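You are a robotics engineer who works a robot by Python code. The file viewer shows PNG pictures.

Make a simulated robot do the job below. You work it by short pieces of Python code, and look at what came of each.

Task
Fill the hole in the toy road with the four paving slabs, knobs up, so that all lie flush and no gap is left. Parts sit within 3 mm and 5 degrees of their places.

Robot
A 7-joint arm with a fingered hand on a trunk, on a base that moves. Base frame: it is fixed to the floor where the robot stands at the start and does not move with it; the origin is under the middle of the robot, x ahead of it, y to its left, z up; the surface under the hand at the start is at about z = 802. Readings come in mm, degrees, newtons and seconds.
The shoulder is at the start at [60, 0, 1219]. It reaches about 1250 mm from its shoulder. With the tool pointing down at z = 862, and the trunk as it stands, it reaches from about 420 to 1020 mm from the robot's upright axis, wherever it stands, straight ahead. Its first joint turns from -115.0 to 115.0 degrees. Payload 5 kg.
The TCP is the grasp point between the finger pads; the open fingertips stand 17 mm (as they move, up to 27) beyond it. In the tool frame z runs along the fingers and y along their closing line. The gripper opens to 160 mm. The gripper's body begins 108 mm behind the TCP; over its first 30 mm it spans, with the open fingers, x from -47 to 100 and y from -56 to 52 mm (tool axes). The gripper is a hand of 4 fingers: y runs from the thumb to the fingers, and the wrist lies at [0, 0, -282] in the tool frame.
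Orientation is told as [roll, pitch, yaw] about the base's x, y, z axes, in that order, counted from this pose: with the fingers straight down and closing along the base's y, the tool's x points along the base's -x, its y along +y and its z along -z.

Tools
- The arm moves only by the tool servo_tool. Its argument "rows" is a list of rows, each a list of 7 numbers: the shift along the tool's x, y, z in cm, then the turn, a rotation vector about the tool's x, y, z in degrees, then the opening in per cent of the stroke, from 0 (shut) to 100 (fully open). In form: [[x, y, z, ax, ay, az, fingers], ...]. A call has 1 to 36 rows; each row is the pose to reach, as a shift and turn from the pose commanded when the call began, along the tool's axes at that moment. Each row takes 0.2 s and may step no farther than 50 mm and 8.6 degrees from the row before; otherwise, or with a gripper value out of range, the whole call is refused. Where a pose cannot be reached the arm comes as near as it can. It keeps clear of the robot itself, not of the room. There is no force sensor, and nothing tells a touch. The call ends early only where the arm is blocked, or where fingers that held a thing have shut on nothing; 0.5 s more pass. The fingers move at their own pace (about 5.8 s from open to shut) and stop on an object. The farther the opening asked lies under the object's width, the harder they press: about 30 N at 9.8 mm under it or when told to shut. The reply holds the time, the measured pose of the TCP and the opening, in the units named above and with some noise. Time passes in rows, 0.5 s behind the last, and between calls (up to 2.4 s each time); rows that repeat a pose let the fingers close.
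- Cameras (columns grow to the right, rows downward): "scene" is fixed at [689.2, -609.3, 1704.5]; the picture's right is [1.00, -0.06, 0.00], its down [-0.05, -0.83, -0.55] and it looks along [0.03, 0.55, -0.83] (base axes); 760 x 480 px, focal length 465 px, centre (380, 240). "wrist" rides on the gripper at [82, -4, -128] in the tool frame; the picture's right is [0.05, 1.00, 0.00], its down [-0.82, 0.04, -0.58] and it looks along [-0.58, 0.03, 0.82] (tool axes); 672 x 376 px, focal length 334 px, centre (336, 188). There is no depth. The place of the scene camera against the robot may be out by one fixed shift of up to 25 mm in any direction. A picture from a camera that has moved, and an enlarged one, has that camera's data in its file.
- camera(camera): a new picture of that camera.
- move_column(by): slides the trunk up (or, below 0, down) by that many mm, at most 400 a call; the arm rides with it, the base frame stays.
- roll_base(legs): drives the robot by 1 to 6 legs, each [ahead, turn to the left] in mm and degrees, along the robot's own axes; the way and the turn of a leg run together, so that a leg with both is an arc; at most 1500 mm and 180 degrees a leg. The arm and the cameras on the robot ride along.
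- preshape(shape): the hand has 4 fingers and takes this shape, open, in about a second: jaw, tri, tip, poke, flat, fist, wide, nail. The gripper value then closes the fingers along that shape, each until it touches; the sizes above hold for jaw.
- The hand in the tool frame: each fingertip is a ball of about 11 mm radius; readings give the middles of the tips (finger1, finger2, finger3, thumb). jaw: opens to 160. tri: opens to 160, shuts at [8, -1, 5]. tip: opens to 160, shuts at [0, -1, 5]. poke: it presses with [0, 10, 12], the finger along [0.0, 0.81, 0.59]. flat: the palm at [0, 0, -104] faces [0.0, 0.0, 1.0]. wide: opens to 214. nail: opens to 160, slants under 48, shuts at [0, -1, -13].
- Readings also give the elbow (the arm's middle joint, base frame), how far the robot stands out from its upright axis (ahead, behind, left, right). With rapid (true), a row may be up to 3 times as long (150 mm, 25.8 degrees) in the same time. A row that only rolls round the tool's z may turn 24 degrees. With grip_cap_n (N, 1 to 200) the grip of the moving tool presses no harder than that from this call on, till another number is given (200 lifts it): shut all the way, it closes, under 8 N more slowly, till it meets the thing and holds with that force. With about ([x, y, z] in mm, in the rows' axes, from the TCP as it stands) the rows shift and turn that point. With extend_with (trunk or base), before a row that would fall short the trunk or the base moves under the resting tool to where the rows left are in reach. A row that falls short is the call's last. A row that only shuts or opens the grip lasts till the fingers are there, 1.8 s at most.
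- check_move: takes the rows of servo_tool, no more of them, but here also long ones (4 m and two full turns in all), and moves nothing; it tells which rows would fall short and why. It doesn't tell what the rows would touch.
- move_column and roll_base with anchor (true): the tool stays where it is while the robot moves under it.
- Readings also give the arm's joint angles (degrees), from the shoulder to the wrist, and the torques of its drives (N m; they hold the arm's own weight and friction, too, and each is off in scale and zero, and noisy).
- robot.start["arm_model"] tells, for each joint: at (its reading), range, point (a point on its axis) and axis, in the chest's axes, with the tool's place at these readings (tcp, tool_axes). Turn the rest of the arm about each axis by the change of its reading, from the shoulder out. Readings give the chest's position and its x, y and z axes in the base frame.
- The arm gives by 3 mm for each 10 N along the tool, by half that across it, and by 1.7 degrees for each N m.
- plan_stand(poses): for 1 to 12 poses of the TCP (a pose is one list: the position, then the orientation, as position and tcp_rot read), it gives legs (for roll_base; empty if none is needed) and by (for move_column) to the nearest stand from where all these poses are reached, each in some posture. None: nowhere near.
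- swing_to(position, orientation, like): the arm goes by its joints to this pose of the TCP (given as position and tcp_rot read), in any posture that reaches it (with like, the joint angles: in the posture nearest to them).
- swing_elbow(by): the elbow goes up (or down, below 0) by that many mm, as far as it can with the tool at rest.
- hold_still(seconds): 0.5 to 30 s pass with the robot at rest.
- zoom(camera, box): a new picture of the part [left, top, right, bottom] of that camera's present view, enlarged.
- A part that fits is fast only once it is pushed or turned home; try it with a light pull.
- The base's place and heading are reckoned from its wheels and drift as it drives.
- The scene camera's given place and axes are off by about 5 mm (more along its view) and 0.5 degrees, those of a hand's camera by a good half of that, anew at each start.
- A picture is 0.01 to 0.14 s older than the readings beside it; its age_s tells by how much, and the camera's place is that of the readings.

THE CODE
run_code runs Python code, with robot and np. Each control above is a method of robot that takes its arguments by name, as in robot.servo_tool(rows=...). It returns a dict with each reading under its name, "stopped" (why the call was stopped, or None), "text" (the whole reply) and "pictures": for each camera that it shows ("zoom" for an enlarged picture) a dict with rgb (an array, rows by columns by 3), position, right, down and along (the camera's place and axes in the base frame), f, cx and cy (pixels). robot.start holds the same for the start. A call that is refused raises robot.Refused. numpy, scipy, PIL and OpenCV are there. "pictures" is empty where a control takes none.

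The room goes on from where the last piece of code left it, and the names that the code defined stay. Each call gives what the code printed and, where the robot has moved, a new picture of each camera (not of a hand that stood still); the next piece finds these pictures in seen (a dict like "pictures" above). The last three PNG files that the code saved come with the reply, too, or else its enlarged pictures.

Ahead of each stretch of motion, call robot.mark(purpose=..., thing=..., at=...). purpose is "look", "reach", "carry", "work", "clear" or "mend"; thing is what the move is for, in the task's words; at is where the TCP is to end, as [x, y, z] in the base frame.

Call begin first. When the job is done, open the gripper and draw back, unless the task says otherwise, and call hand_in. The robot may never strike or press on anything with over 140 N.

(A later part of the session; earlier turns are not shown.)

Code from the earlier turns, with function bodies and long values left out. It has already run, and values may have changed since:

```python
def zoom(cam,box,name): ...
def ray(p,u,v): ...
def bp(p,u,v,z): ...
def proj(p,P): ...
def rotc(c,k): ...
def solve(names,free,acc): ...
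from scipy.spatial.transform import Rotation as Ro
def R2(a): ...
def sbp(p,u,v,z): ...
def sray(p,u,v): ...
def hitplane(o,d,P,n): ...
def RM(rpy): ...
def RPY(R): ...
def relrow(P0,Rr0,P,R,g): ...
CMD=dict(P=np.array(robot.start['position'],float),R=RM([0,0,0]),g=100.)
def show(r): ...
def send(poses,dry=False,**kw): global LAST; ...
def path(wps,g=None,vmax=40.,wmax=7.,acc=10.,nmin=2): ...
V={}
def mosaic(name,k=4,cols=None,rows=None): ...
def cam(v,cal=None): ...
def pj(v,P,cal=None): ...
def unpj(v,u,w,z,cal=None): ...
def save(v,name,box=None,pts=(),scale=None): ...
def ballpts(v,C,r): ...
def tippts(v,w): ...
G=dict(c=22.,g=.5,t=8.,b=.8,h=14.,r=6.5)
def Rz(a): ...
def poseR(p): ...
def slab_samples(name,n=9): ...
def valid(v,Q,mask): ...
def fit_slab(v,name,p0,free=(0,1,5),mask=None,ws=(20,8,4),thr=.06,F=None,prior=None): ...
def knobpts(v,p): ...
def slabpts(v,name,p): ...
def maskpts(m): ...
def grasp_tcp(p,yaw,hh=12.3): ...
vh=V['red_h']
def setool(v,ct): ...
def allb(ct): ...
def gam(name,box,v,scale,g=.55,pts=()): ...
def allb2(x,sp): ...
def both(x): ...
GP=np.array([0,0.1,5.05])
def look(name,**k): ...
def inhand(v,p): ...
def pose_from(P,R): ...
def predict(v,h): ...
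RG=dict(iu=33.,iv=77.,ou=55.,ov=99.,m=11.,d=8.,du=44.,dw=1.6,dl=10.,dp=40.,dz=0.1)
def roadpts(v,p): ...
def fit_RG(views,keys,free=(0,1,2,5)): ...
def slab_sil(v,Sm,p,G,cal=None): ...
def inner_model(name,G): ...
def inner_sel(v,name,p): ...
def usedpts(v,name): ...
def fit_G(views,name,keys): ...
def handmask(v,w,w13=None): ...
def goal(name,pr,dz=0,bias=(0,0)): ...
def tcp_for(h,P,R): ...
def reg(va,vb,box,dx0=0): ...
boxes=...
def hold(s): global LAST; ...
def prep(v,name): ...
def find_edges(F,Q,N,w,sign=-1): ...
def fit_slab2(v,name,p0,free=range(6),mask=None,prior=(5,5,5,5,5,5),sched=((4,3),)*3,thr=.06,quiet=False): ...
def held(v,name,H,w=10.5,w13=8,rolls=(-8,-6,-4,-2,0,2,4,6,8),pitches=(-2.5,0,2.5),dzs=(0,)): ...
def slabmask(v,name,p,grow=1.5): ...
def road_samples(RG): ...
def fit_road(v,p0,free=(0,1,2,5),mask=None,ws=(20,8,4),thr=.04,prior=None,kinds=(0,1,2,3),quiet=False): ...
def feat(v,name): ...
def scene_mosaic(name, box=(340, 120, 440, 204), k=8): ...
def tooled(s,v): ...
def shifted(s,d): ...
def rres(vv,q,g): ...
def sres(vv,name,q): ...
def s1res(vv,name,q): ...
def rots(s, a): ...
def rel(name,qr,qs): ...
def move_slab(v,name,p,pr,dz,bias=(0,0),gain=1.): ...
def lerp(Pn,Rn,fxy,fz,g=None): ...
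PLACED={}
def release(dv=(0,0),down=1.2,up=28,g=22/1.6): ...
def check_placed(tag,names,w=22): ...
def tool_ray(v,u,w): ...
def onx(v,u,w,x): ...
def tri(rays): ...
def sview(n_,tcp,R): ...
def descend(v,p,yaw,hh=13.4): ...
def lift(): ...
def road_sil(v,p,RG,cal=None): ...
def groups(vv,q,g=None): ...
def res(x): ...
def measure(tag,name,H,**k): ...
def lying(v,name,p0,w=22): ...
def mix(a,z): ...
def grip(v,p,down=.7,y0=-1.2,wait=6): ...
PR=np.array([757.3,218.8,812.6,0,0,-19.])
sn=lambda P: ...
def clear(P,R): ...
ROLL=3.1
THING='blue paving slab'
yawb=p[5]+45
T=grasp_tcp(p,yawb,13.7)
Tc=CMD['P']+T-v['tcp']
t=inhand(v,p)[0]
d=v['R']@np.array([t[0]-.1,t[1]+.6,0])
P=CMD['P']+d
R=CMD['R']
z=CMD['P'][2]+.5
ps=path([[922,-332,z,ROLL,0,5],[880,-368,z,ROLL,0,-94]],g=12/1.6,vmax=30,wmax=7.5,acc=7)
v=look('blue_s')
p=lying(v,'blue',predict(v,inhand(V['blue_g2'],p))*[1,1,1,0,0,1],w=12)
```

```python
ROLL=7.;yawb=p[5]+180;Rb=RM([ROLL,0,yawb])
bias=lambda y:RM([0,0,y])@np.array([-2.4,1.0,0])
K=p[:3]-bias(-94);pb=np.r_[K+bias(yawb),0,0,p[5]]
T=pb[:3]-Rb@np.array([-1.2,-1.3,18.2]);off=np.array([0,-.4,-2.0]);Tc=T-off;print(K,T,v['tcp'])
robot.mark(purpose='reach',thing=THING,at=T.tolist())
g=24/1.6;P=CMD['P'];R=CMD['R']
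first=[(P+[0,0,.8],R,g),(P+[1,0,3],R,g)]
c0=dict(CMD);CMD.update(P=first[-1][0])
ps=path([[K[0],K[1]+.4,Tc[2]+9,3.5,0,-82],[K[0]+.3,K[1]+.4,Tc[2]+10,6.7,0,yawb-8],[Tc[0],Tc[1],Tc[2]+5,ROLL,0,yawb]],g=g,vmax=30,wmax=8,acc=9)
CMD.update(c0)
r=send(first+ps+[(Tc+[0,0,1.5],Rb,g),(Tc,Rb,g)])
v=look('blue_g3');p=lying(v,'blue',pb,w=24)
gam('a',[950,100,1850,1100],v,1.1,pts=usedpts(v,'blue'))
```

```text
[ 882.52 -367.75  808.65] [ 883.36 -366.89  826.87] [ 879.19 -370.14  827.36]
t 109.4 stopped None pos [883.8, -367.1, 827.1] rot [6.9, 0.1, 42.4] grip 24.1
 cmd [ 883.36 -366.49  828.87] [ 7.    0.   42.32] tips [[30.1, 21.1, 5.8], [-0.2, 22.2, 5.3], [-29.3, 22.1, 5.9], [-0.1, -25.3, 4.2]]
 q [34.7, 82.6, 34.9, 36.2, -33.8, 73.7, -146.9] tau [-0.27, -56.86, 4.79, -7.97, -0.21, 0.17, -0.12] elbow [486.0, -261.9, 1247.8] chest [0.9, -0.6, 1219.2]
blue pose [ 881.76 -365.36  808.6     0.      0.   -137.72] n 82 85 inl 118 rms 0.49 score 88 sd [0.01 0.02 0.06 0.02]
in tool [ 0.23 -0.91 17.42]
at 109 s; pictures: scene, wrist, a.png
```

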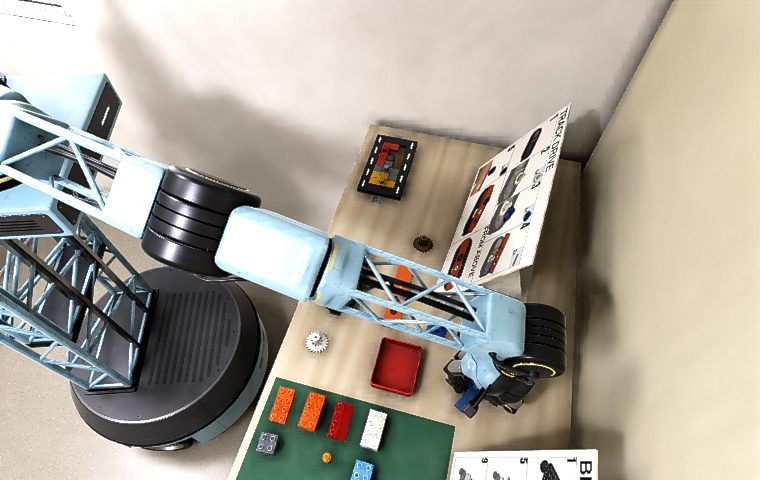

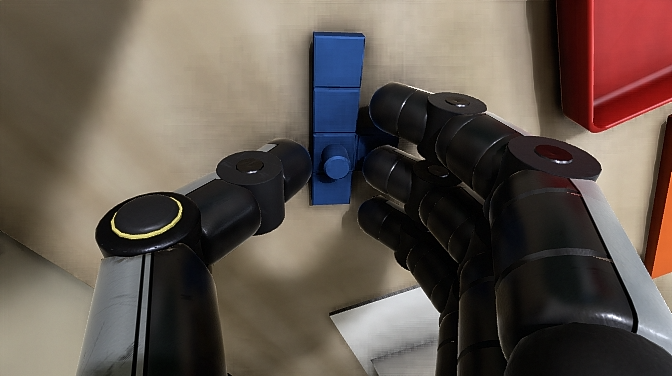

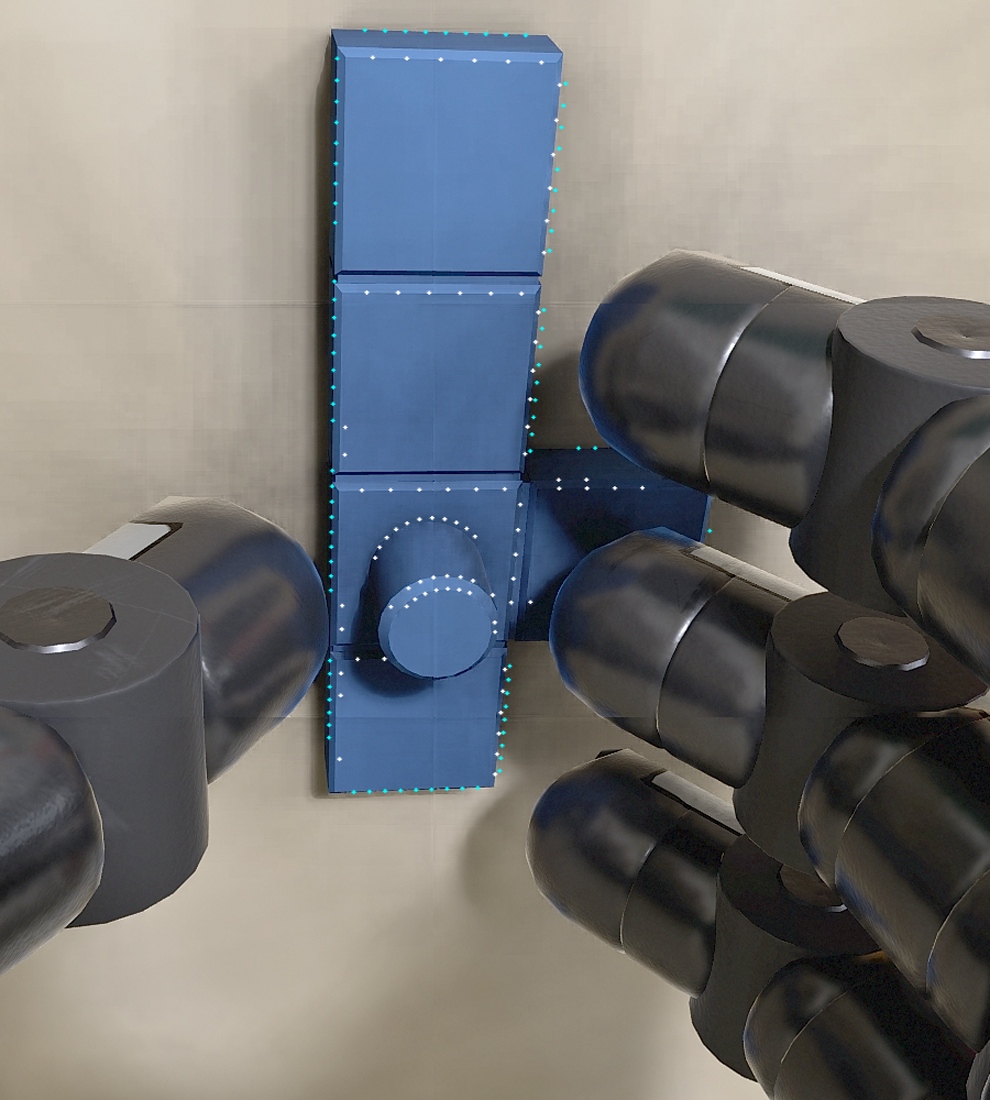

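```python
def refine(v,name,p,m,free=range(6),prior=(5,5,5,5,5,5),step=.55):
    out=[]
    for dx in (-step,0,step):
        for dy in (-step,0,step):
            q=p.copy();q[:3]+=v['R']@np.array([dx,dy,0]);q=fit_slab2(v,name,q,free=free,mask=m,prior=prior,quiet=True,sched=((4,3),)*4);out.append((v['score'],q))
    return fit_slab2(v,name,max(out,key=lambda a:a[0])[1],free=free,mask=m,prior=prior)
p=refine(v,'blue',p,handmask(v,24),free=(0,1,2,5));H=inhand(v,p);t=H[0];print(t)
d=v['R']@np.array([t[0]+.8,t[1]+1.2,0]);d[2]=0
P=CMD['P']+d;R=CMD['R'];Pd=P-[0,0,.7]
r=send([(P,R,15/1.6),(P-[0,0,.35],R,15/1.6),(Pd,R,15/1.6)]+[(Pd,R,0)]*5,grip_cap_n=5)
assert r['grip_width']>8
robot.mark(purpose='carry',thing=THING,at=(goal('blue',PR)[0]+[0,0,20]).tolist())
r=send([(Pd+[0,0,z],R,0) for z in (.4,.8,1.1,1.4,1.6,1.8,2.0,2.2,2.4,2.6,2.8,3.0)],grip_cap_n=6.5)
v=look('blue_c');p,H=held(v,'blue',(np.array([-.8,-.8,17.5]),H[1]),w=10.5,w13=6,rolls=(-3,0,3),pitches=(-4,-2,0,2,4),dzs=(-.5,.5))
gam('a',[950,100,1850,1100],v,1.1,pts=usedpts(v,'blue'))
```

```text
blue pose [ 882.11 -365.79  808.76    0.      0.   -137.7 ] n 80 113 inl 166 rms 0.41 score 134 sd [0.01 0.02 0.05 0.02]
[ 0.27 -1.44 17.2 ]
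t 112.1 stopped None pos [882.8, -366.4, 826.1] rot [7.0, 0.2, 42.4] grip 8.2
 cmd [ 882.72 -367.38  828.17] [ 7.    0.   42.32] tips [[29.9, 9.6, 6.2], [0.8, 13.9, 6.5], [-29.6, 8.4, 6.3], [0.4, -18.7, 4.5]]
 q [34.8, 82.5, 34.9, 36.3, -33.8, 73.7, -146.9] tau [-0.27, -54.92, 4.58, -7.13, -0.13, 0.06, -0.12] elbow [484.4, -264.0, 1248.0] chest [0.7, -0.6, 1219.2]
t 114.6 stopped None pos [881.1, -368.9, 827.5] rot [6.9, 0.1, 42.4] grip 8.3
 cmd [ 882.72 -367.38  831.17] [ 7.    0.   42.32] tips [[29.8, 7.7, 4.2], [0.8, 13.9, 6.5], [-29.6, 7.7, 6.0], [-0.2, -18.1, 2.6]]
 q [34.9, 82.3, 34.8, 36.6, -33.7, 73.7, -146.9] tau [-0.18, -57.44, 5.02, -7.92, -0.21, 0.18, -0.11] elbow [485.6, -265.3, 1249.4] chest [0.9, -0.7, 1219.2]
scores [53, 53, 52, 52, 52, 51, 51, 47]
blue pose [ 883.04 -366.99  810.86    4.3     2.45 -141.5 ] n 43 53 inl 70 rms 0.58 score 52 sd [0.03 0.04 0.1  0.12 0.14 0.03]
in hand [-0.78 -2.47 16.67] [176.31   4.81  -1.23]
at 115 s; pictures: scene, wrist, a.png
```

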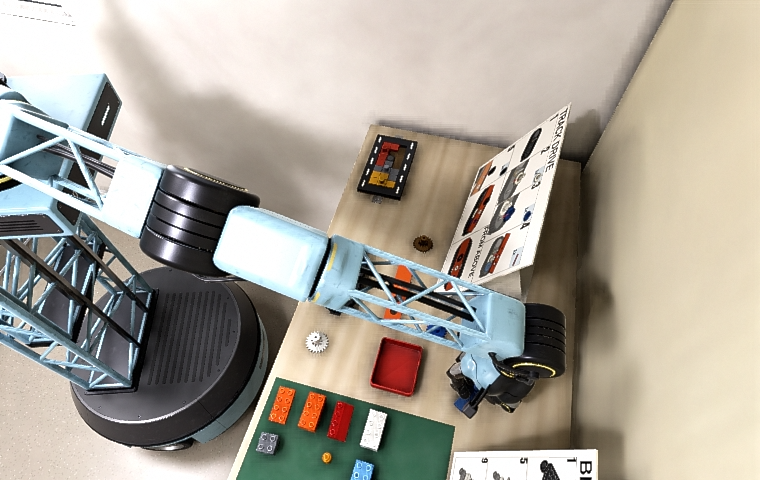

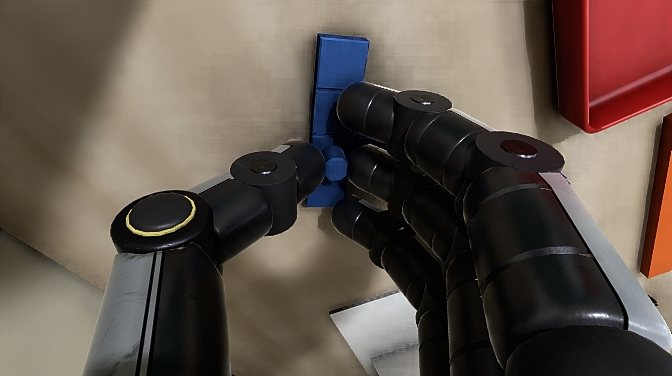

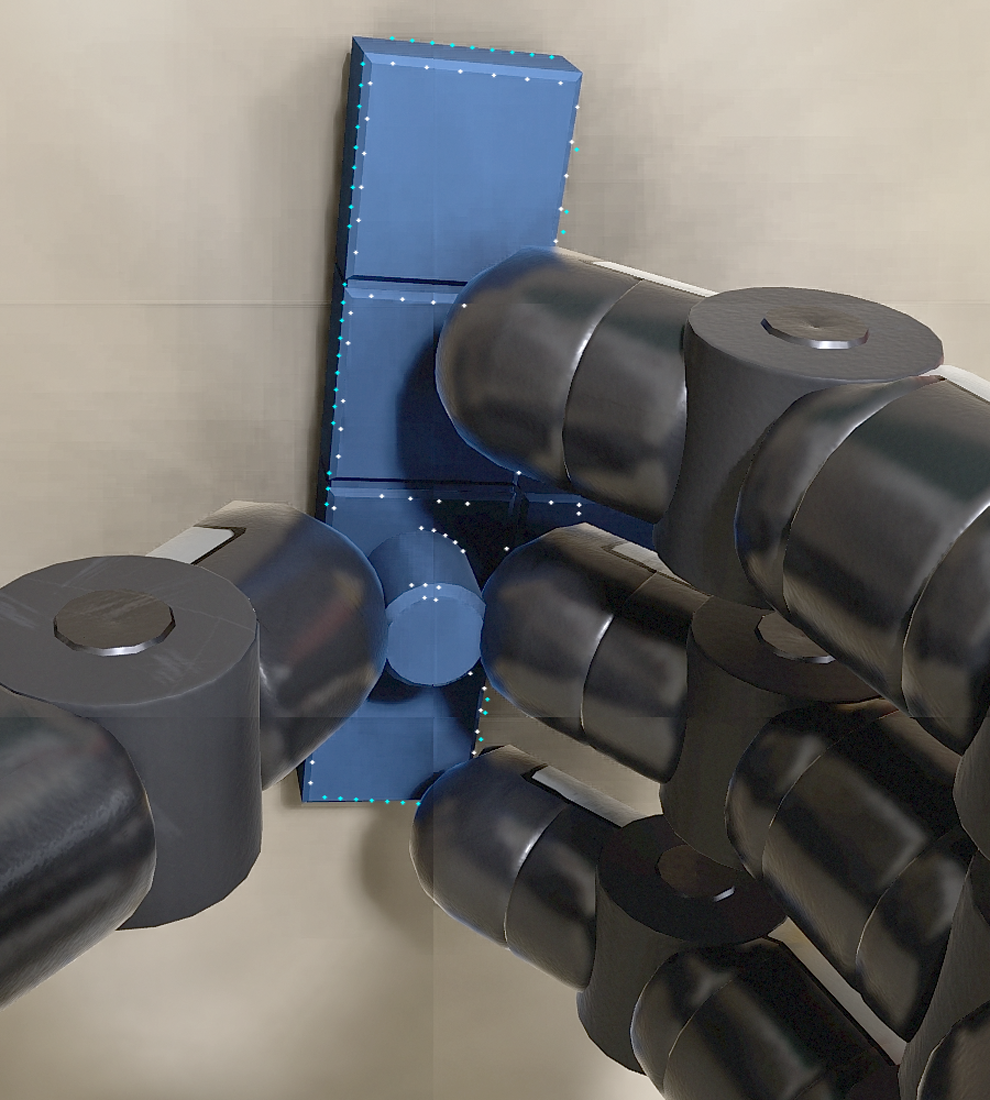

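```python
P=CMD['P'];R=CMD['R']
r=send([(P+[0,0,z],R,0) for z in (.5,1.5,3.5,7,11,14,16)])
v=look('blue_l')
def feat(v,name):
    I=v['rgb'].astype(np.float32);r,g,b=I[...,0],I[...,1],I[...,2];s=r+g+b+30
    return dict(red=lambda:(r-g)/130,yellow=lambda:(r+g-2*b)/300,blue=lambda:np.clip((b-r)/(b+r+25),-.15,.35)*1.3,grey=lambda:(b-r)/80,lum=lambda:s/600)[name]()
def polish(v,name,p,mask,free=range(6),prior=(5,5,5,5,5,5),quiet=False):
    # all edges by plain colour gradient, narrow windows
    F=v['F'+name];v['F'+name]=v['I']
    p=fit_slab2(v,name,p,free=free,mask=mask,prior=prior,sched=((3,3),(2.5,2.5),(2.5,2.5)),thr=.025,quiet=quiet);v['F'+name]=F;return p
def held2(v,name,H,w=10,w13=-7,rolls=(-3,-1.5,0,1.5,3),pitches=(-2,0,2),dzs=(0,),coarse=True):
    m=handmask(v,w,w13);v['mask']=m;out=[];prep(v,name)
    for a in rolls:
        for b in pitches:
          for dz in dzs:
            D=Ro.from_rotvec([a,b,0],degrees=True).as_matrix();h=(GP+D@(H[0]-GP)+[0,0,dz],D@H[1]);p=predict(v,h)
            q=polish(v,name,p,m,quiet=True);out.append((v['score'],q))
            if coarse:
                p=fit_slab2(v,name,p,mask=m,sched=((20,0),(6,0),(4,3),(4,3),(4,3)),quiet=True);p=polish(v,name,p,m,quiet=True);out.append((v['score'],p))
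    out.sort(key=lambda a:-a[0]);print('scores',[round(a[0]) for a in out[:8]])
    p=polish(v,name,out[0][1],m)
    H=inhand(v,p);print('in hand',H[0],Ro.from_matrix(RM([ROLL,0,0])@H[1]).as_euler('zxy',degrees=True));return p,H
H0=(np.array([-1.,-2.8,17.3]),RM([ROLL,0,0]).T@Rz(176.3))
p,H=held2(v,'blue',H0,rolls=(-4,-2,0,2,4),pitches=(-4,-2,0,2,4),dzs=(-.5,.6))
gam('a',[950,100,1850,1100],v,1.1,pts=usedpts(v,'blue'))
```

```text
t 116.4 stopped None pos [881.8, -367.1, 844.5] rot [7.0, 0.1, 42.4] grip 8.3
 cmd [ 882.72 -367.38  847.17] [ 7.    0.   42.32] tips [[29.8, 7.7, 4.2], [0.8, 13.9, 6.5], [-29.6, 7.7, 6.0], [-0.2, -18.1, 2.6]]
 q [35.6, 81.2, 36.6, 37.6, -35.2, 74.4, -146.2] tau [0.12, -55.76, 5.22, -8.49, -0.11, 0.2, -0.22] elbow [480.6, -268.6, 1260.1] chest [0.8, -0.6, 1219.7]
scores [86, 85, 85, 85, 85, 85, 85, 84]
blue pose [ 882.99 -367.    827.08   -1.67   -2.89 -141.65] n 46 49 inl 92 rms 0.29 score 84 sd [0.01 0.02 0.05 0.09 0.08 0.03]
in hand [-0.82 -2.63 16.93] [176.2   -3.21  -1.12]
at 116 s; pictures: scene, wrist, a.png
```

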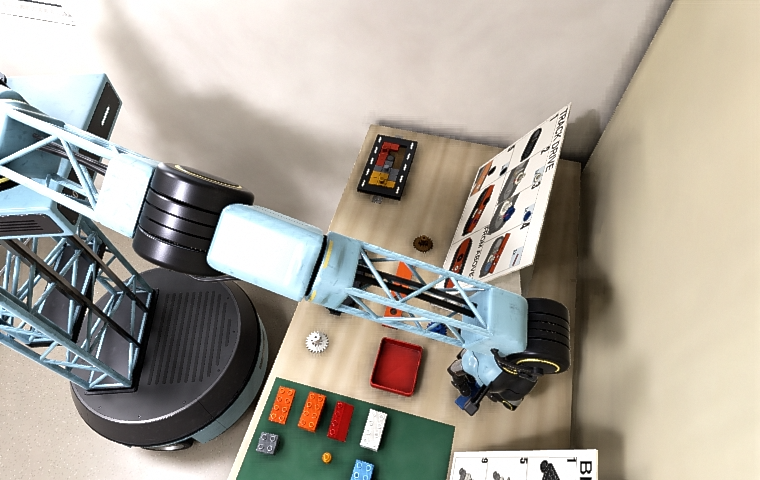

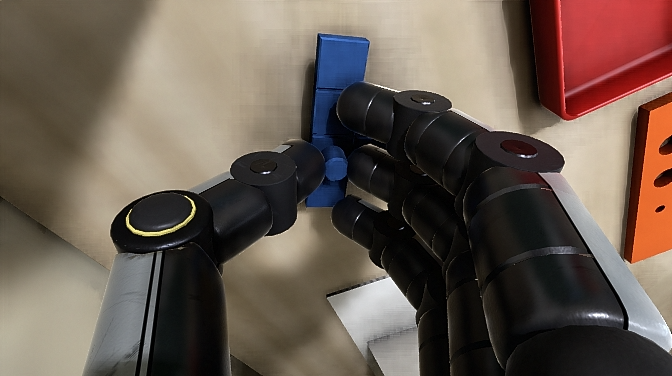

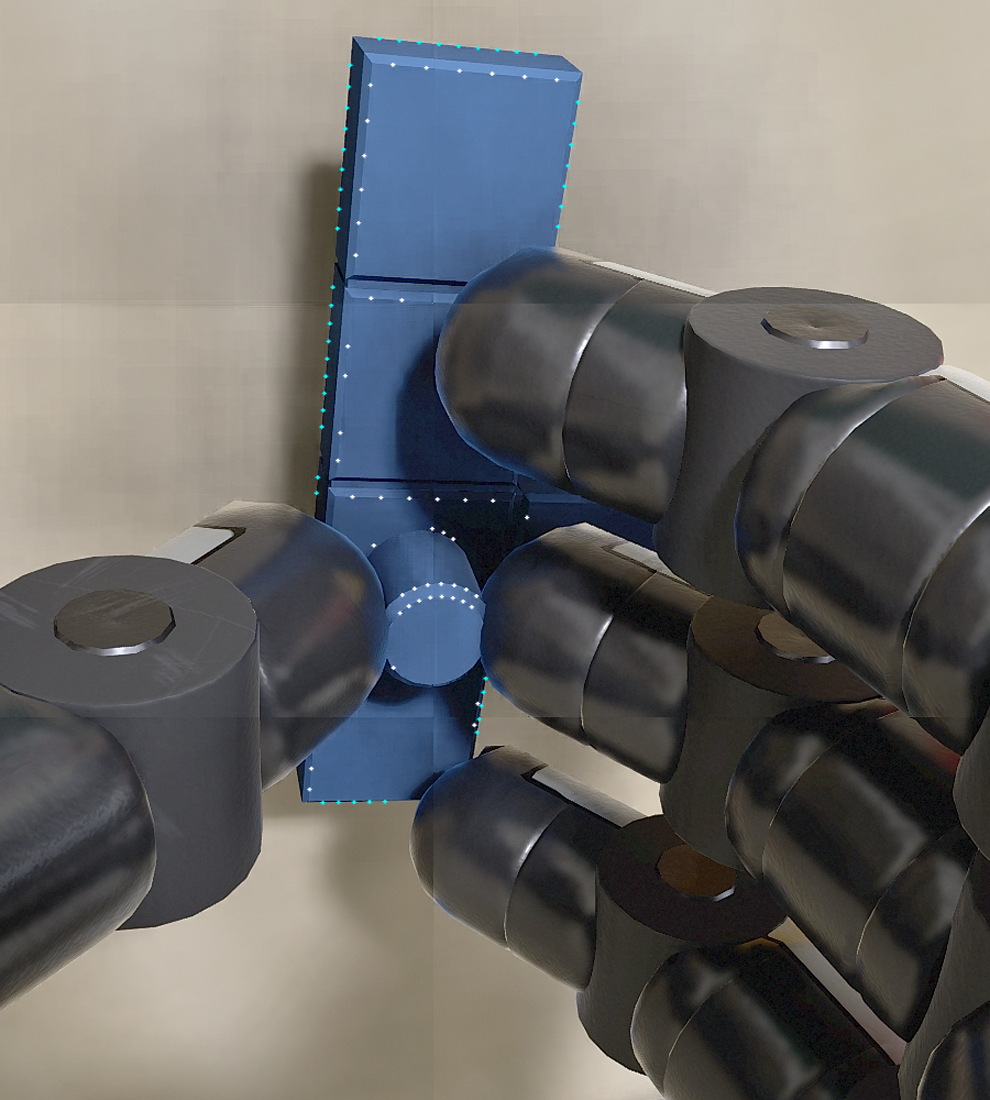

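```python
PRt=np.array([757.6,218.7,812.5])-bias(-19);PR=np.r_[PRt+bias(75),0,0,-18.98]
T,Rt=tcp_for(H,*goal('blue',PR,17.5));e=RPY(Rt);print(PR,T,e)
T=T-[0,0,-2.0]
robot.mark(purpose='carry',thing=THING,at=(T-[0,0,16]).tolist())
P=CMD['P']
ps=path([[P[0]-22,P[1]+6,876,ROLL,0,42.5],[795,-315,889,7.5,.3,44],[745,-160,890,8.5,.7,53],[757,70,888,e[0],e[1],e[2]-5],[T[0]-5,T[1]-30,870,*e],[*T,*e]],vmax=36,acc=5)
print(len(ps),min(clear(P,R)[0] for P,R,g in ps));send(ps,dry=True)
assert min(clear(P,R)[0] for P,R,g in ps)>30
r=send(ps)
def measure2(tag,name,H,**k):
    v=look(tag);p,H=held2(v,name,H,**k);m=v['mask']|slabmask(v,name,p);out=[]
    for dx in (-2.5,0,2.5):
        for dy in (-2.5,0,2.5):
            q=fit_road(v,PR+[dx,dy,0,0,0,0],mask=m,ws=(20,10,5),kinds=(2,3),prior=(5,5,1,1,1,1),quiet=True);out.append((np.exp(-rres(v,q,RG)**2/2).sum(),q))
    q=max(out,key=lambda a:a[0])[1]
    for n_ in PLACED: m=m|slabmask(v,n_,pose_from(*goal(n_,q)),2)
    q=fit_road(v,q,free=range(6),mask=m,ws=(9,5,4),kinds=(2,3),prior=(5,5,2,.3,.3,1));rel(name,q,p)
    return v,p,H,q
v,p,H,pr=measure2('blue_p1','blue',H,rolls=(-2,0,2),pitches=(-1,0,1))
gam('a',[600,0,2300,1200],v,.75,pts=usedpts(v,'blue')+roadpts(v,pr))
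```

```text
[754.66 221.11 812.5    0.     0.   -18.98] [790.05 254.99 847.14] [10.21  1.12 74.88]
27 53.7
27 every row is in reach
fingertips at the last pose, as now bent (base frame): [[774.0, 228.0, 844.0], [776.0, 258.0, 843.0], [789.0, 286.0, 841.0], [806.0, 250.0, 840.0]]
t 122.3 stopped None pos [789.3, 255.1, 844.6] rot [10.3, 1.3, 74.6] grip 7.5
 cmd [790.05 254.99 849.14] [10.21  1.12 74.88] tips [[29.8, 7.7, 4.2], [0.3, 13.3, 6.4], [-29.6, 7.7, 6.0], [0.2, -18.3, 5.1]]
 q [5.1, 69.9, 42.0, 73.0, -40.2, 61.9, -123.6] tau [0.2, -50.37, 10.78, -5.1, -0.04, 0.19, -0.11] elbow [541.4, -16.0, 1359.7] chest [0.8, -0.4, 1219.5]
scores [82, 82, 82, 82, 82, 82, 82, 82]
blue pose [ 787.48  256.63  827.6    -0.1     1.51 -108.71] n 45 50 inl 93 rms 0.33 score 82 sd [0.02 0.02 0.06 0.07 0.11 0.03]
in hand [-0.82 -2.75 17.14] [176.78  -1.91  -0.83]
road pose [753.93 220.03 812.92  -0.23  -0.06 -18.98] n 75 inl 75 rms 0.23
underside offset (u,v,over road top) [-2.39  1.41  5.79] turn [-0.39  1.53  0.28]
at 122 s; pictures: scene, wrist, a.png
```

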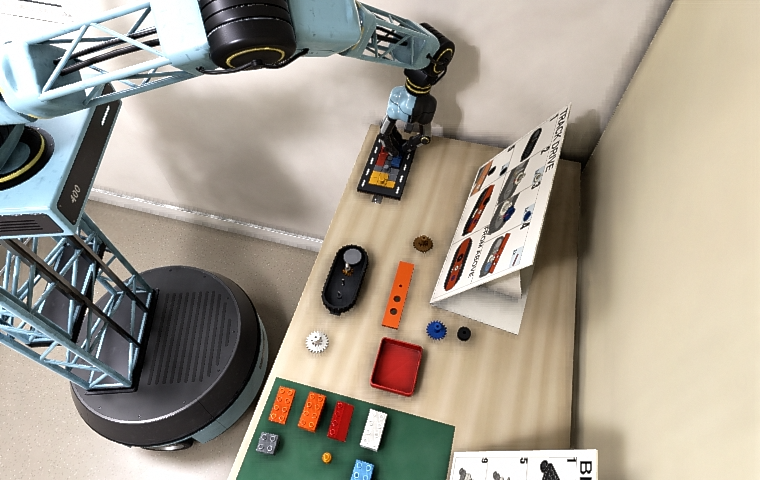

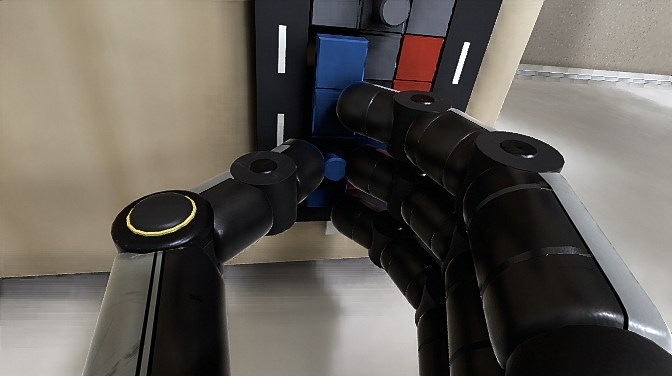

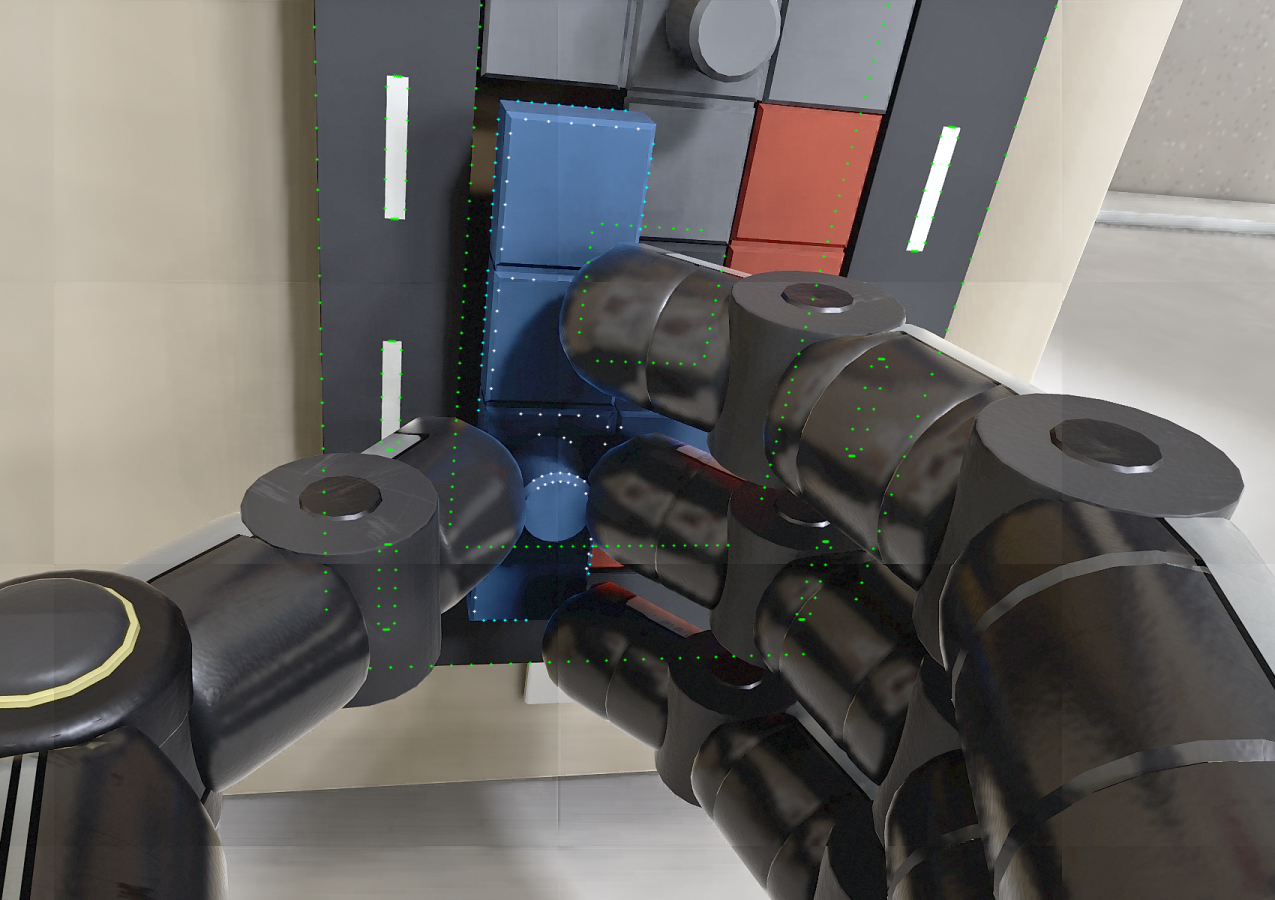

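```python
def fit_placed(v,n_,q,m,starts=(-.6,0,.6)):
    t_,bb_=G['t'],G['bb'];G.update(t=1.4,bb=.7);prep(v,n_);out=[]
    for du in starts:
        for dv in starts:
            p0=pose_from(*goal(n_,q,0,(du,dv)));p0=polish(v,n_,p0,m,free=(0,1,5),quiet=True);out.append((v['score'],p0))
    p0=polish(v,n_,max(out,key=lambda a:a[0])[1],m,prior=(3,3,.6,.4,.4,2));o=rel(n_,q,p0);pts=usedpts(v,n_);G.update(t=t_,bb=bb_);return p0,o,pts
m=v['mask']|slabmask(v,'blue',p,.5)
pg_,og,pts=fit_placed(v,'grey',pr,m)
vy=V['yellow_done'];_,og2,_=fit_placed(vy,'grey',vy['pose_road'],handmask(vy,22));_,orr,_=fit_placed(vy,'red',vy['pose_road'],handmask(vy,22));_,oy,_=fit_placed(vy,'yellow',vy['pose_road'],handmask(vy,22))
gam('a',[1100,0,1900,500],v,1.5,pts=pts);zoom('scene',[347,140,427,195],'sp');
```

```text
grey pose [746.9  199.79 813.    -0.14   0.21  71.07] n 41 56 inl 88 rms 0.36 score 78 sd [0.03 0.02 0.09 0.09 0.06 0.03]
underside offset (u,v,over road top) [-0.11  0.57 -9.  ] turn [-0.01  0.28  0.05]
grey pose [750.33 198.8  813.37   1.06   0.41  71.33] n 32 30 inl 62 rms 0.39 score 50 sd [0.1  0.04 0.28 0.44 0.31 0.13]
underside offset (u,v,over road top) [-0.42  0.49 -8.09] turn [0.87 0.49 0.31]
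red pose [751.83 267.54 812.62   0.11   0.19 -19.37] n 62 81 inl 139 rms 0.32 score 121 sd [0.06 0.08 0.13 0.06 0.07 0.02]
underside offset (u,v,over road top) [ 0.72 -0.15 -8.94] turn [ 0.04 -0.03 -0.38]
yellow pose [736.51 158.12 812.62   0.04   0.17  71.06] n 64 114 inl 172 rms 0.43 score 141 sd [0.03 0.01 0.09 0.09 0.07 0.03]
underside offset (u,v,over road top) [-0.16  1.38 -8.84] turn [-0.02 -0.07  0.05]
sp (480, 760, 3) {'position': array([ 689.2, -609.3, 1704.5]), 'right': array([ 1.  , -0.06,  0.  ]), 'down': array([-0.05, -0.83, -0.55]), 'along': array([ 0.03,  0.55, -0.83]), 'f': 4055.7, 'cx': 318.9, 'cy': 872.7, 'age_s': 0.122}
at 122 s; pictures: a.png, sp.png
```

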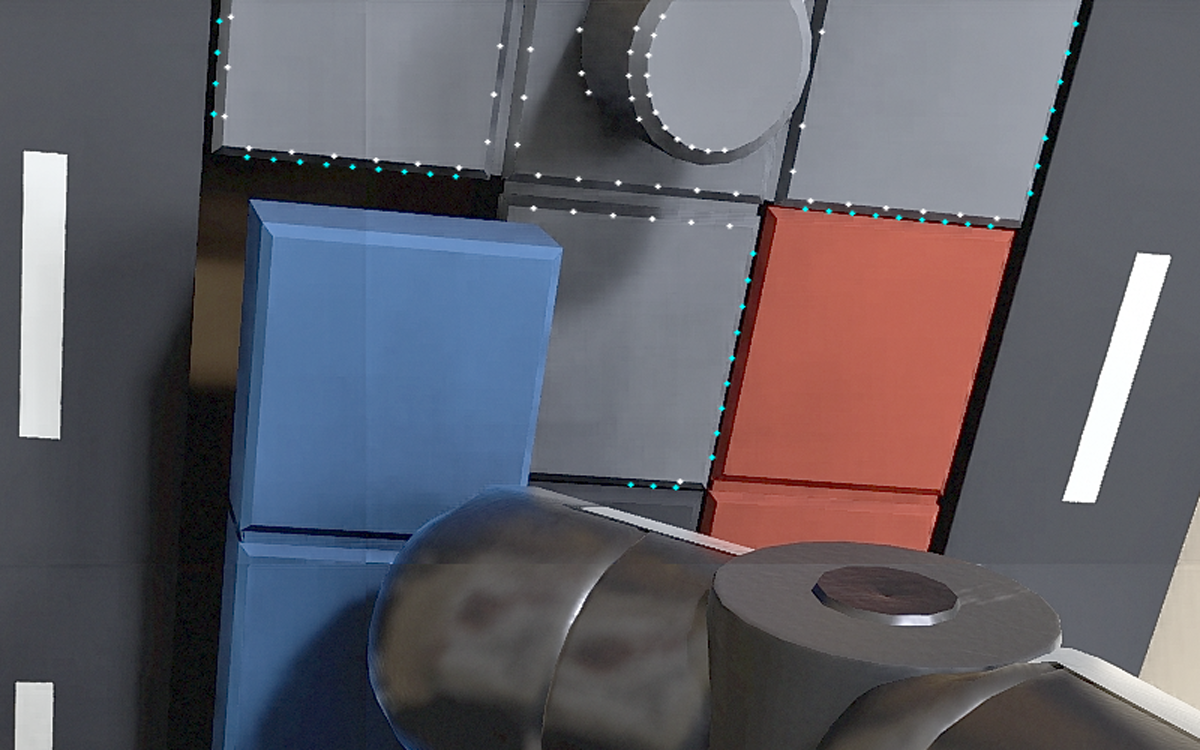

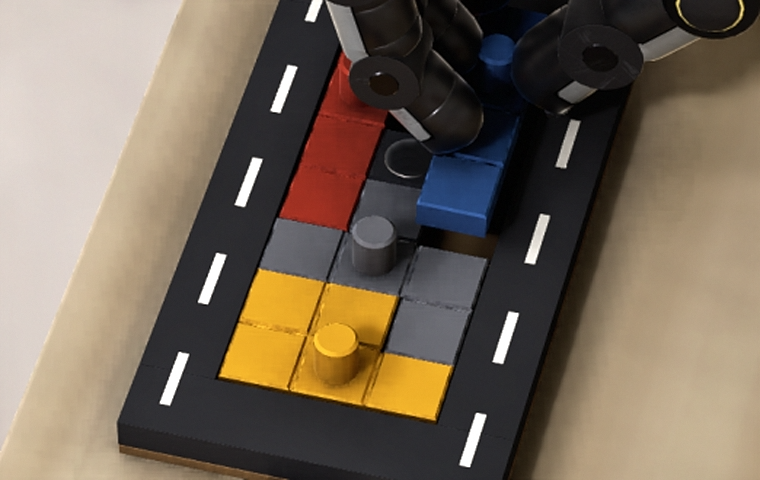

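```python
def aim(v,p,pr,u,w,under,tilt=0,yaw=0,pitch=0):
    P,R=goal('blue',pr);Rr=poseR(pr);Rn=Rr@Ro.from_rotvec([pitch,tilt,yaw],degrees=True).as_matrix()@Rr.T@R
    Pb=P+Rr@np.array([u,w,under]);T,Rt=tcp_for(inhand(v,p),Pb+Rn@np.array([0,0,9.]),Rn)
    return CMD['P']+(T-v['tcp']),Rt@v['R'].T@CMD['R']
PR=pr*[1,1,1,0,0,1]
Pn,Rn=aim(v,p,pr,.7,.1,1.9,tilt=-3,yaw=-.1)
r=send(lerp(Pn,Rn,[.4,.8,1,1,1],[.1,.35,.7,.93,1]))
v,p,H,pr=measure2('blue_p2','blue',H,rolls=(-2,-1,0,1,2),pitches=(-1,0,1))
gam('a',[1000,0,1900,1000],v,1.1,pts=usedpts(v,'blue'))
```

```text
t 123.5 stopped None pos [789.7, 254.1, 843.4] rot [5.6, 0.9, 74.5] grip 7.5
 cmd [790.52 253.24 845.22] [ 5.67  1.01 74.44] tips [[29.8, 7.7, 4.2], [0.3, 13.3, 6.4], [-29.6, 7.7, 6.0], [0.2, -18.3, 5.1]]
 q [4.7, 67.6, 40.2, 77.2, -43.1, 56.4, -120.1] tau [-0.17, -48.77, 10.27, -5.6, -0.04, 0.27, -0.17] elbow [534.1, -12.0, 1381.3] chest [1.0, -0.3, 1219.5]
scores [81, 80, 80, 80, 80, 80, 80, 80]
blue pose [ 791.04  256.05  825.94   -1.13   -2.97 -108.77] n 45 46 inl 88 rms 0.24 score 80 sd [0.01 0.02 0.05 0.07 0.1  0.03]
in hand [-0.83 -2.73 17.23] [176.76  -1.82  -0.71]
road pose [755.28 220.81 813.43  -0.26  -0.05 -19.02] n 75 inl 75 rms 0.25
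underside offset (u,v,over road top) [0.83 0.95 3.65] turn [ 0.12 -3.05  0.24]
at 124 s; pictures: scene, wrist, a.png
```

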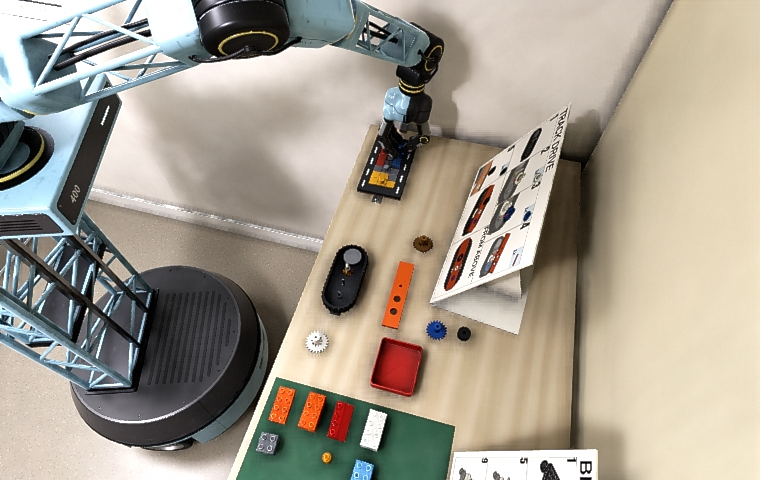

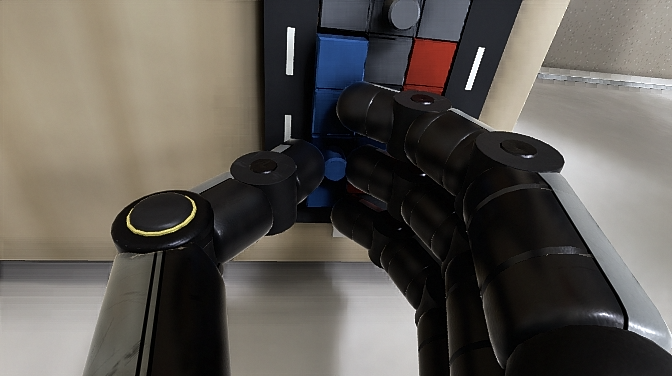

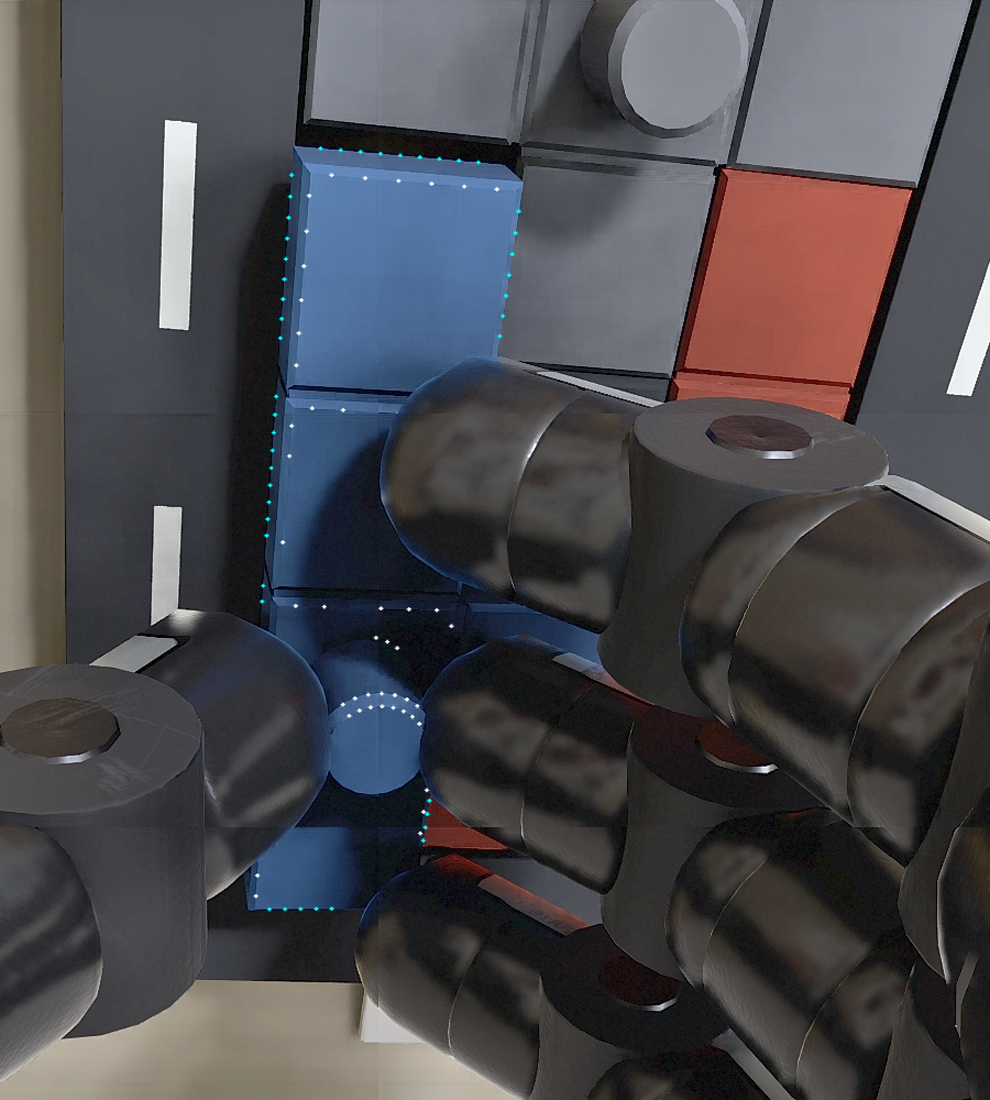

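```python
Pn,Rn=aim(v,p,pr,.55,.1,0.0,tilt=-3,yaw=-.1)
r=send(lerp(Pn,Rn,[.6,.85,.85,.85],[.15,.5,.85,1]))
v,p,H,pr=measure2('blue_p3','blue',H,rolls=(-3,-2,-1,0,1,2,3),pitches=(-1.5,0,1.5),coarse=False)
gam('a',[1000,0,1900,1000],v,1.1,pts=usedpts(v,'blue'))
```

```text
t 124.4 stopped None pos [789.8, 253.5, 838.4] rot [5.6, 1.0, 74.1] grip 7.5
 cmd [790.09 252.67 841.57] [ 5.71  1.11 74.15] tips [[29.8, 7.7, 4.2], [0.3, 13.3, 6.4], [-29.7, 9.3, 6.2], [0.2, -18.3, 5.1]]
 q [4.7, 67.8, 40.0, 77.2, -43.1, 56.0, -119.7] tau [0.04, -49.6, 10.3, -5.38, -0.16, 0.16, -0.15] elbow [534.7, -9.4, 1374.6] chest [0.9, -0.4, 1219.5]
scores [81, 81, 81, 81, 81, 81, 81, 81]
blue pose [ 789.14  254.59  821.35   -1.     -2.89 -109.18] n 45 49 inl 91 rms 0.31 score 81 sd [0.01 0.02 0.05 0.06 0.1  0.02]
in hand [-0.85 -2.73 17.27] [176.77  -1.74  -0.74]
road pose [753.9  220.1  812.65  -0.18  -0.08 -18.94] n 77 inl 77 rms 0.25
underside offset (u,v,over road top) [ 0.61  0.06 -0.23] turn [ 0.15 -2.92 -0.24]
at 124 s; pictures: scene, wrist, a.png
```

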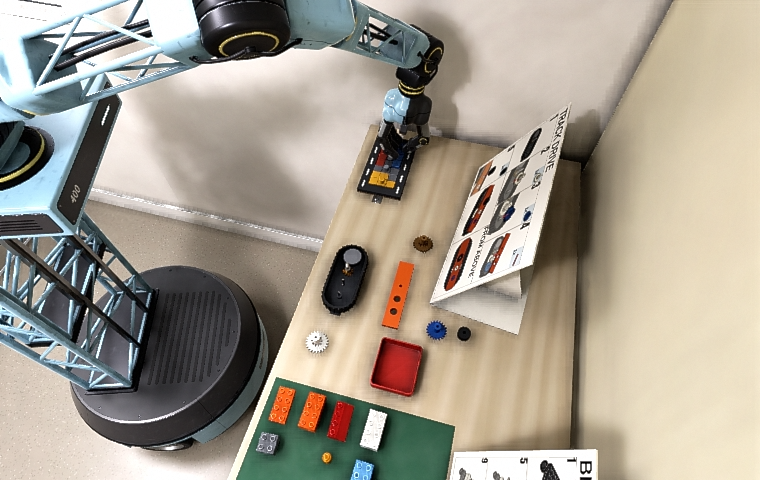

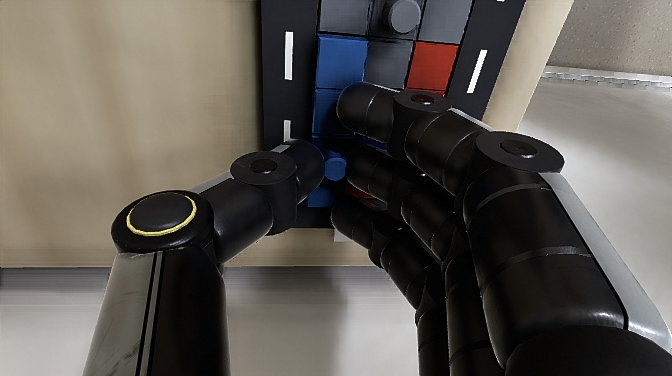

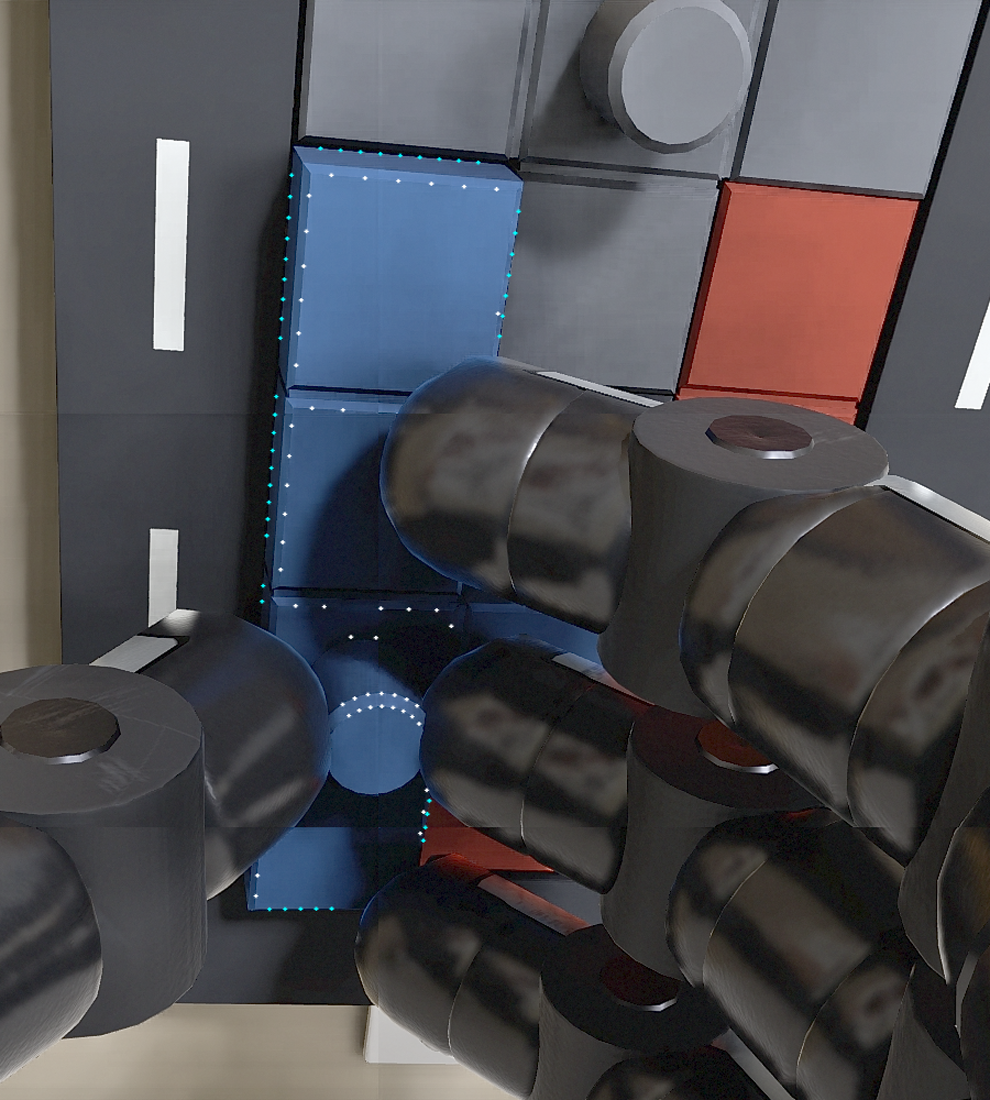

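```python
ps=[(*aim(v,p,pr,u,.05,z,tilt=t,yaw=-.1),0) for u,z,t in [(0,-.3,-2.9),(-.2,-.7,-2.9),(-.2,-1.8,-2.6),(-.1,-3.6,-2.),(0,-5.2,-1.5),(0,-5.9,-1.3)]]
r=send(ps)
Hk=H
v,p,H,pr=measure2('blue_p4','blue',H,rolls=(-3,-2,-1,0,1,2,3),pitches=(-1.5,0,1.5),coarse=False);rel('blue',pr,predict(v,Hk))
gam('a',[1000,0,1900,1000],v,1.1,pts=usedpts(v,'blue'));zoom('scene',[347,140,427,195],'sp');
```

```text
t 126.0 stopped None pos [790.3, 252.2, 835.0] rot [7.3, 1.4, 74.3] grip 7.5
 cmd [790.25 252.65 835.94] [ 7.35  1.16 74.31] tips [[29.8, 7.7, 4.2], [0.5, 13.7, 6.4], [-29.7, 9.3, 6.2], [-0.1, -18.0, 2.6]]
 q [4.6, 69.1, 40.4, 75.2, -42.1, 58.2, -121.4] tau [-0.77, -46.06, 9.05, -3.28, 0.06, 0.0, -0.2] elbow [538.3, -10.7, 1365.6] chest [0.6, -0.4, 1219.6]
scores [56, 56, 55, 54, 53, 52, 52, 51]
blue pose [ 789.38  254.88  817.27   -0.81   -0.8  -109.19] n 45 48 inl 72 rms 0.45 score 56 sd [0.02 0.03 0.06 0.11 0.2  0.03]
in hand [-0.84 -2.42 17.16] [176.56  -1.37  -0.82]
road pose [753.95 221.1  813.42  -0.36   0.21 -19.2 ] n 81 inl 81 rms 0.23
underside offset (u,v,over road top) [ 0.52 -0.49 -4.81] turn [-0.09 -1.1   0.  ]
underside offset (u,v,over road top) [ 0.88 -0.48 -4.95] turn [-0.16 -1.48  0.21]
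sp (480, 760, 3) {'position': array([ 689.2, -609.3, 1704.5]), 'right': array([ 1.  , -0.06,  0.  ]), 'down': array([-0.05, -0.83, -0.55]), 'along': array([ 0.03,  0.55, -0.83]), 'f': 4055.7, 'cx': 318.9, 'cy': 872.7, 'age_s': 0.113}
at 126 s; pictures: scene, wrist, a.png, sp.png
```

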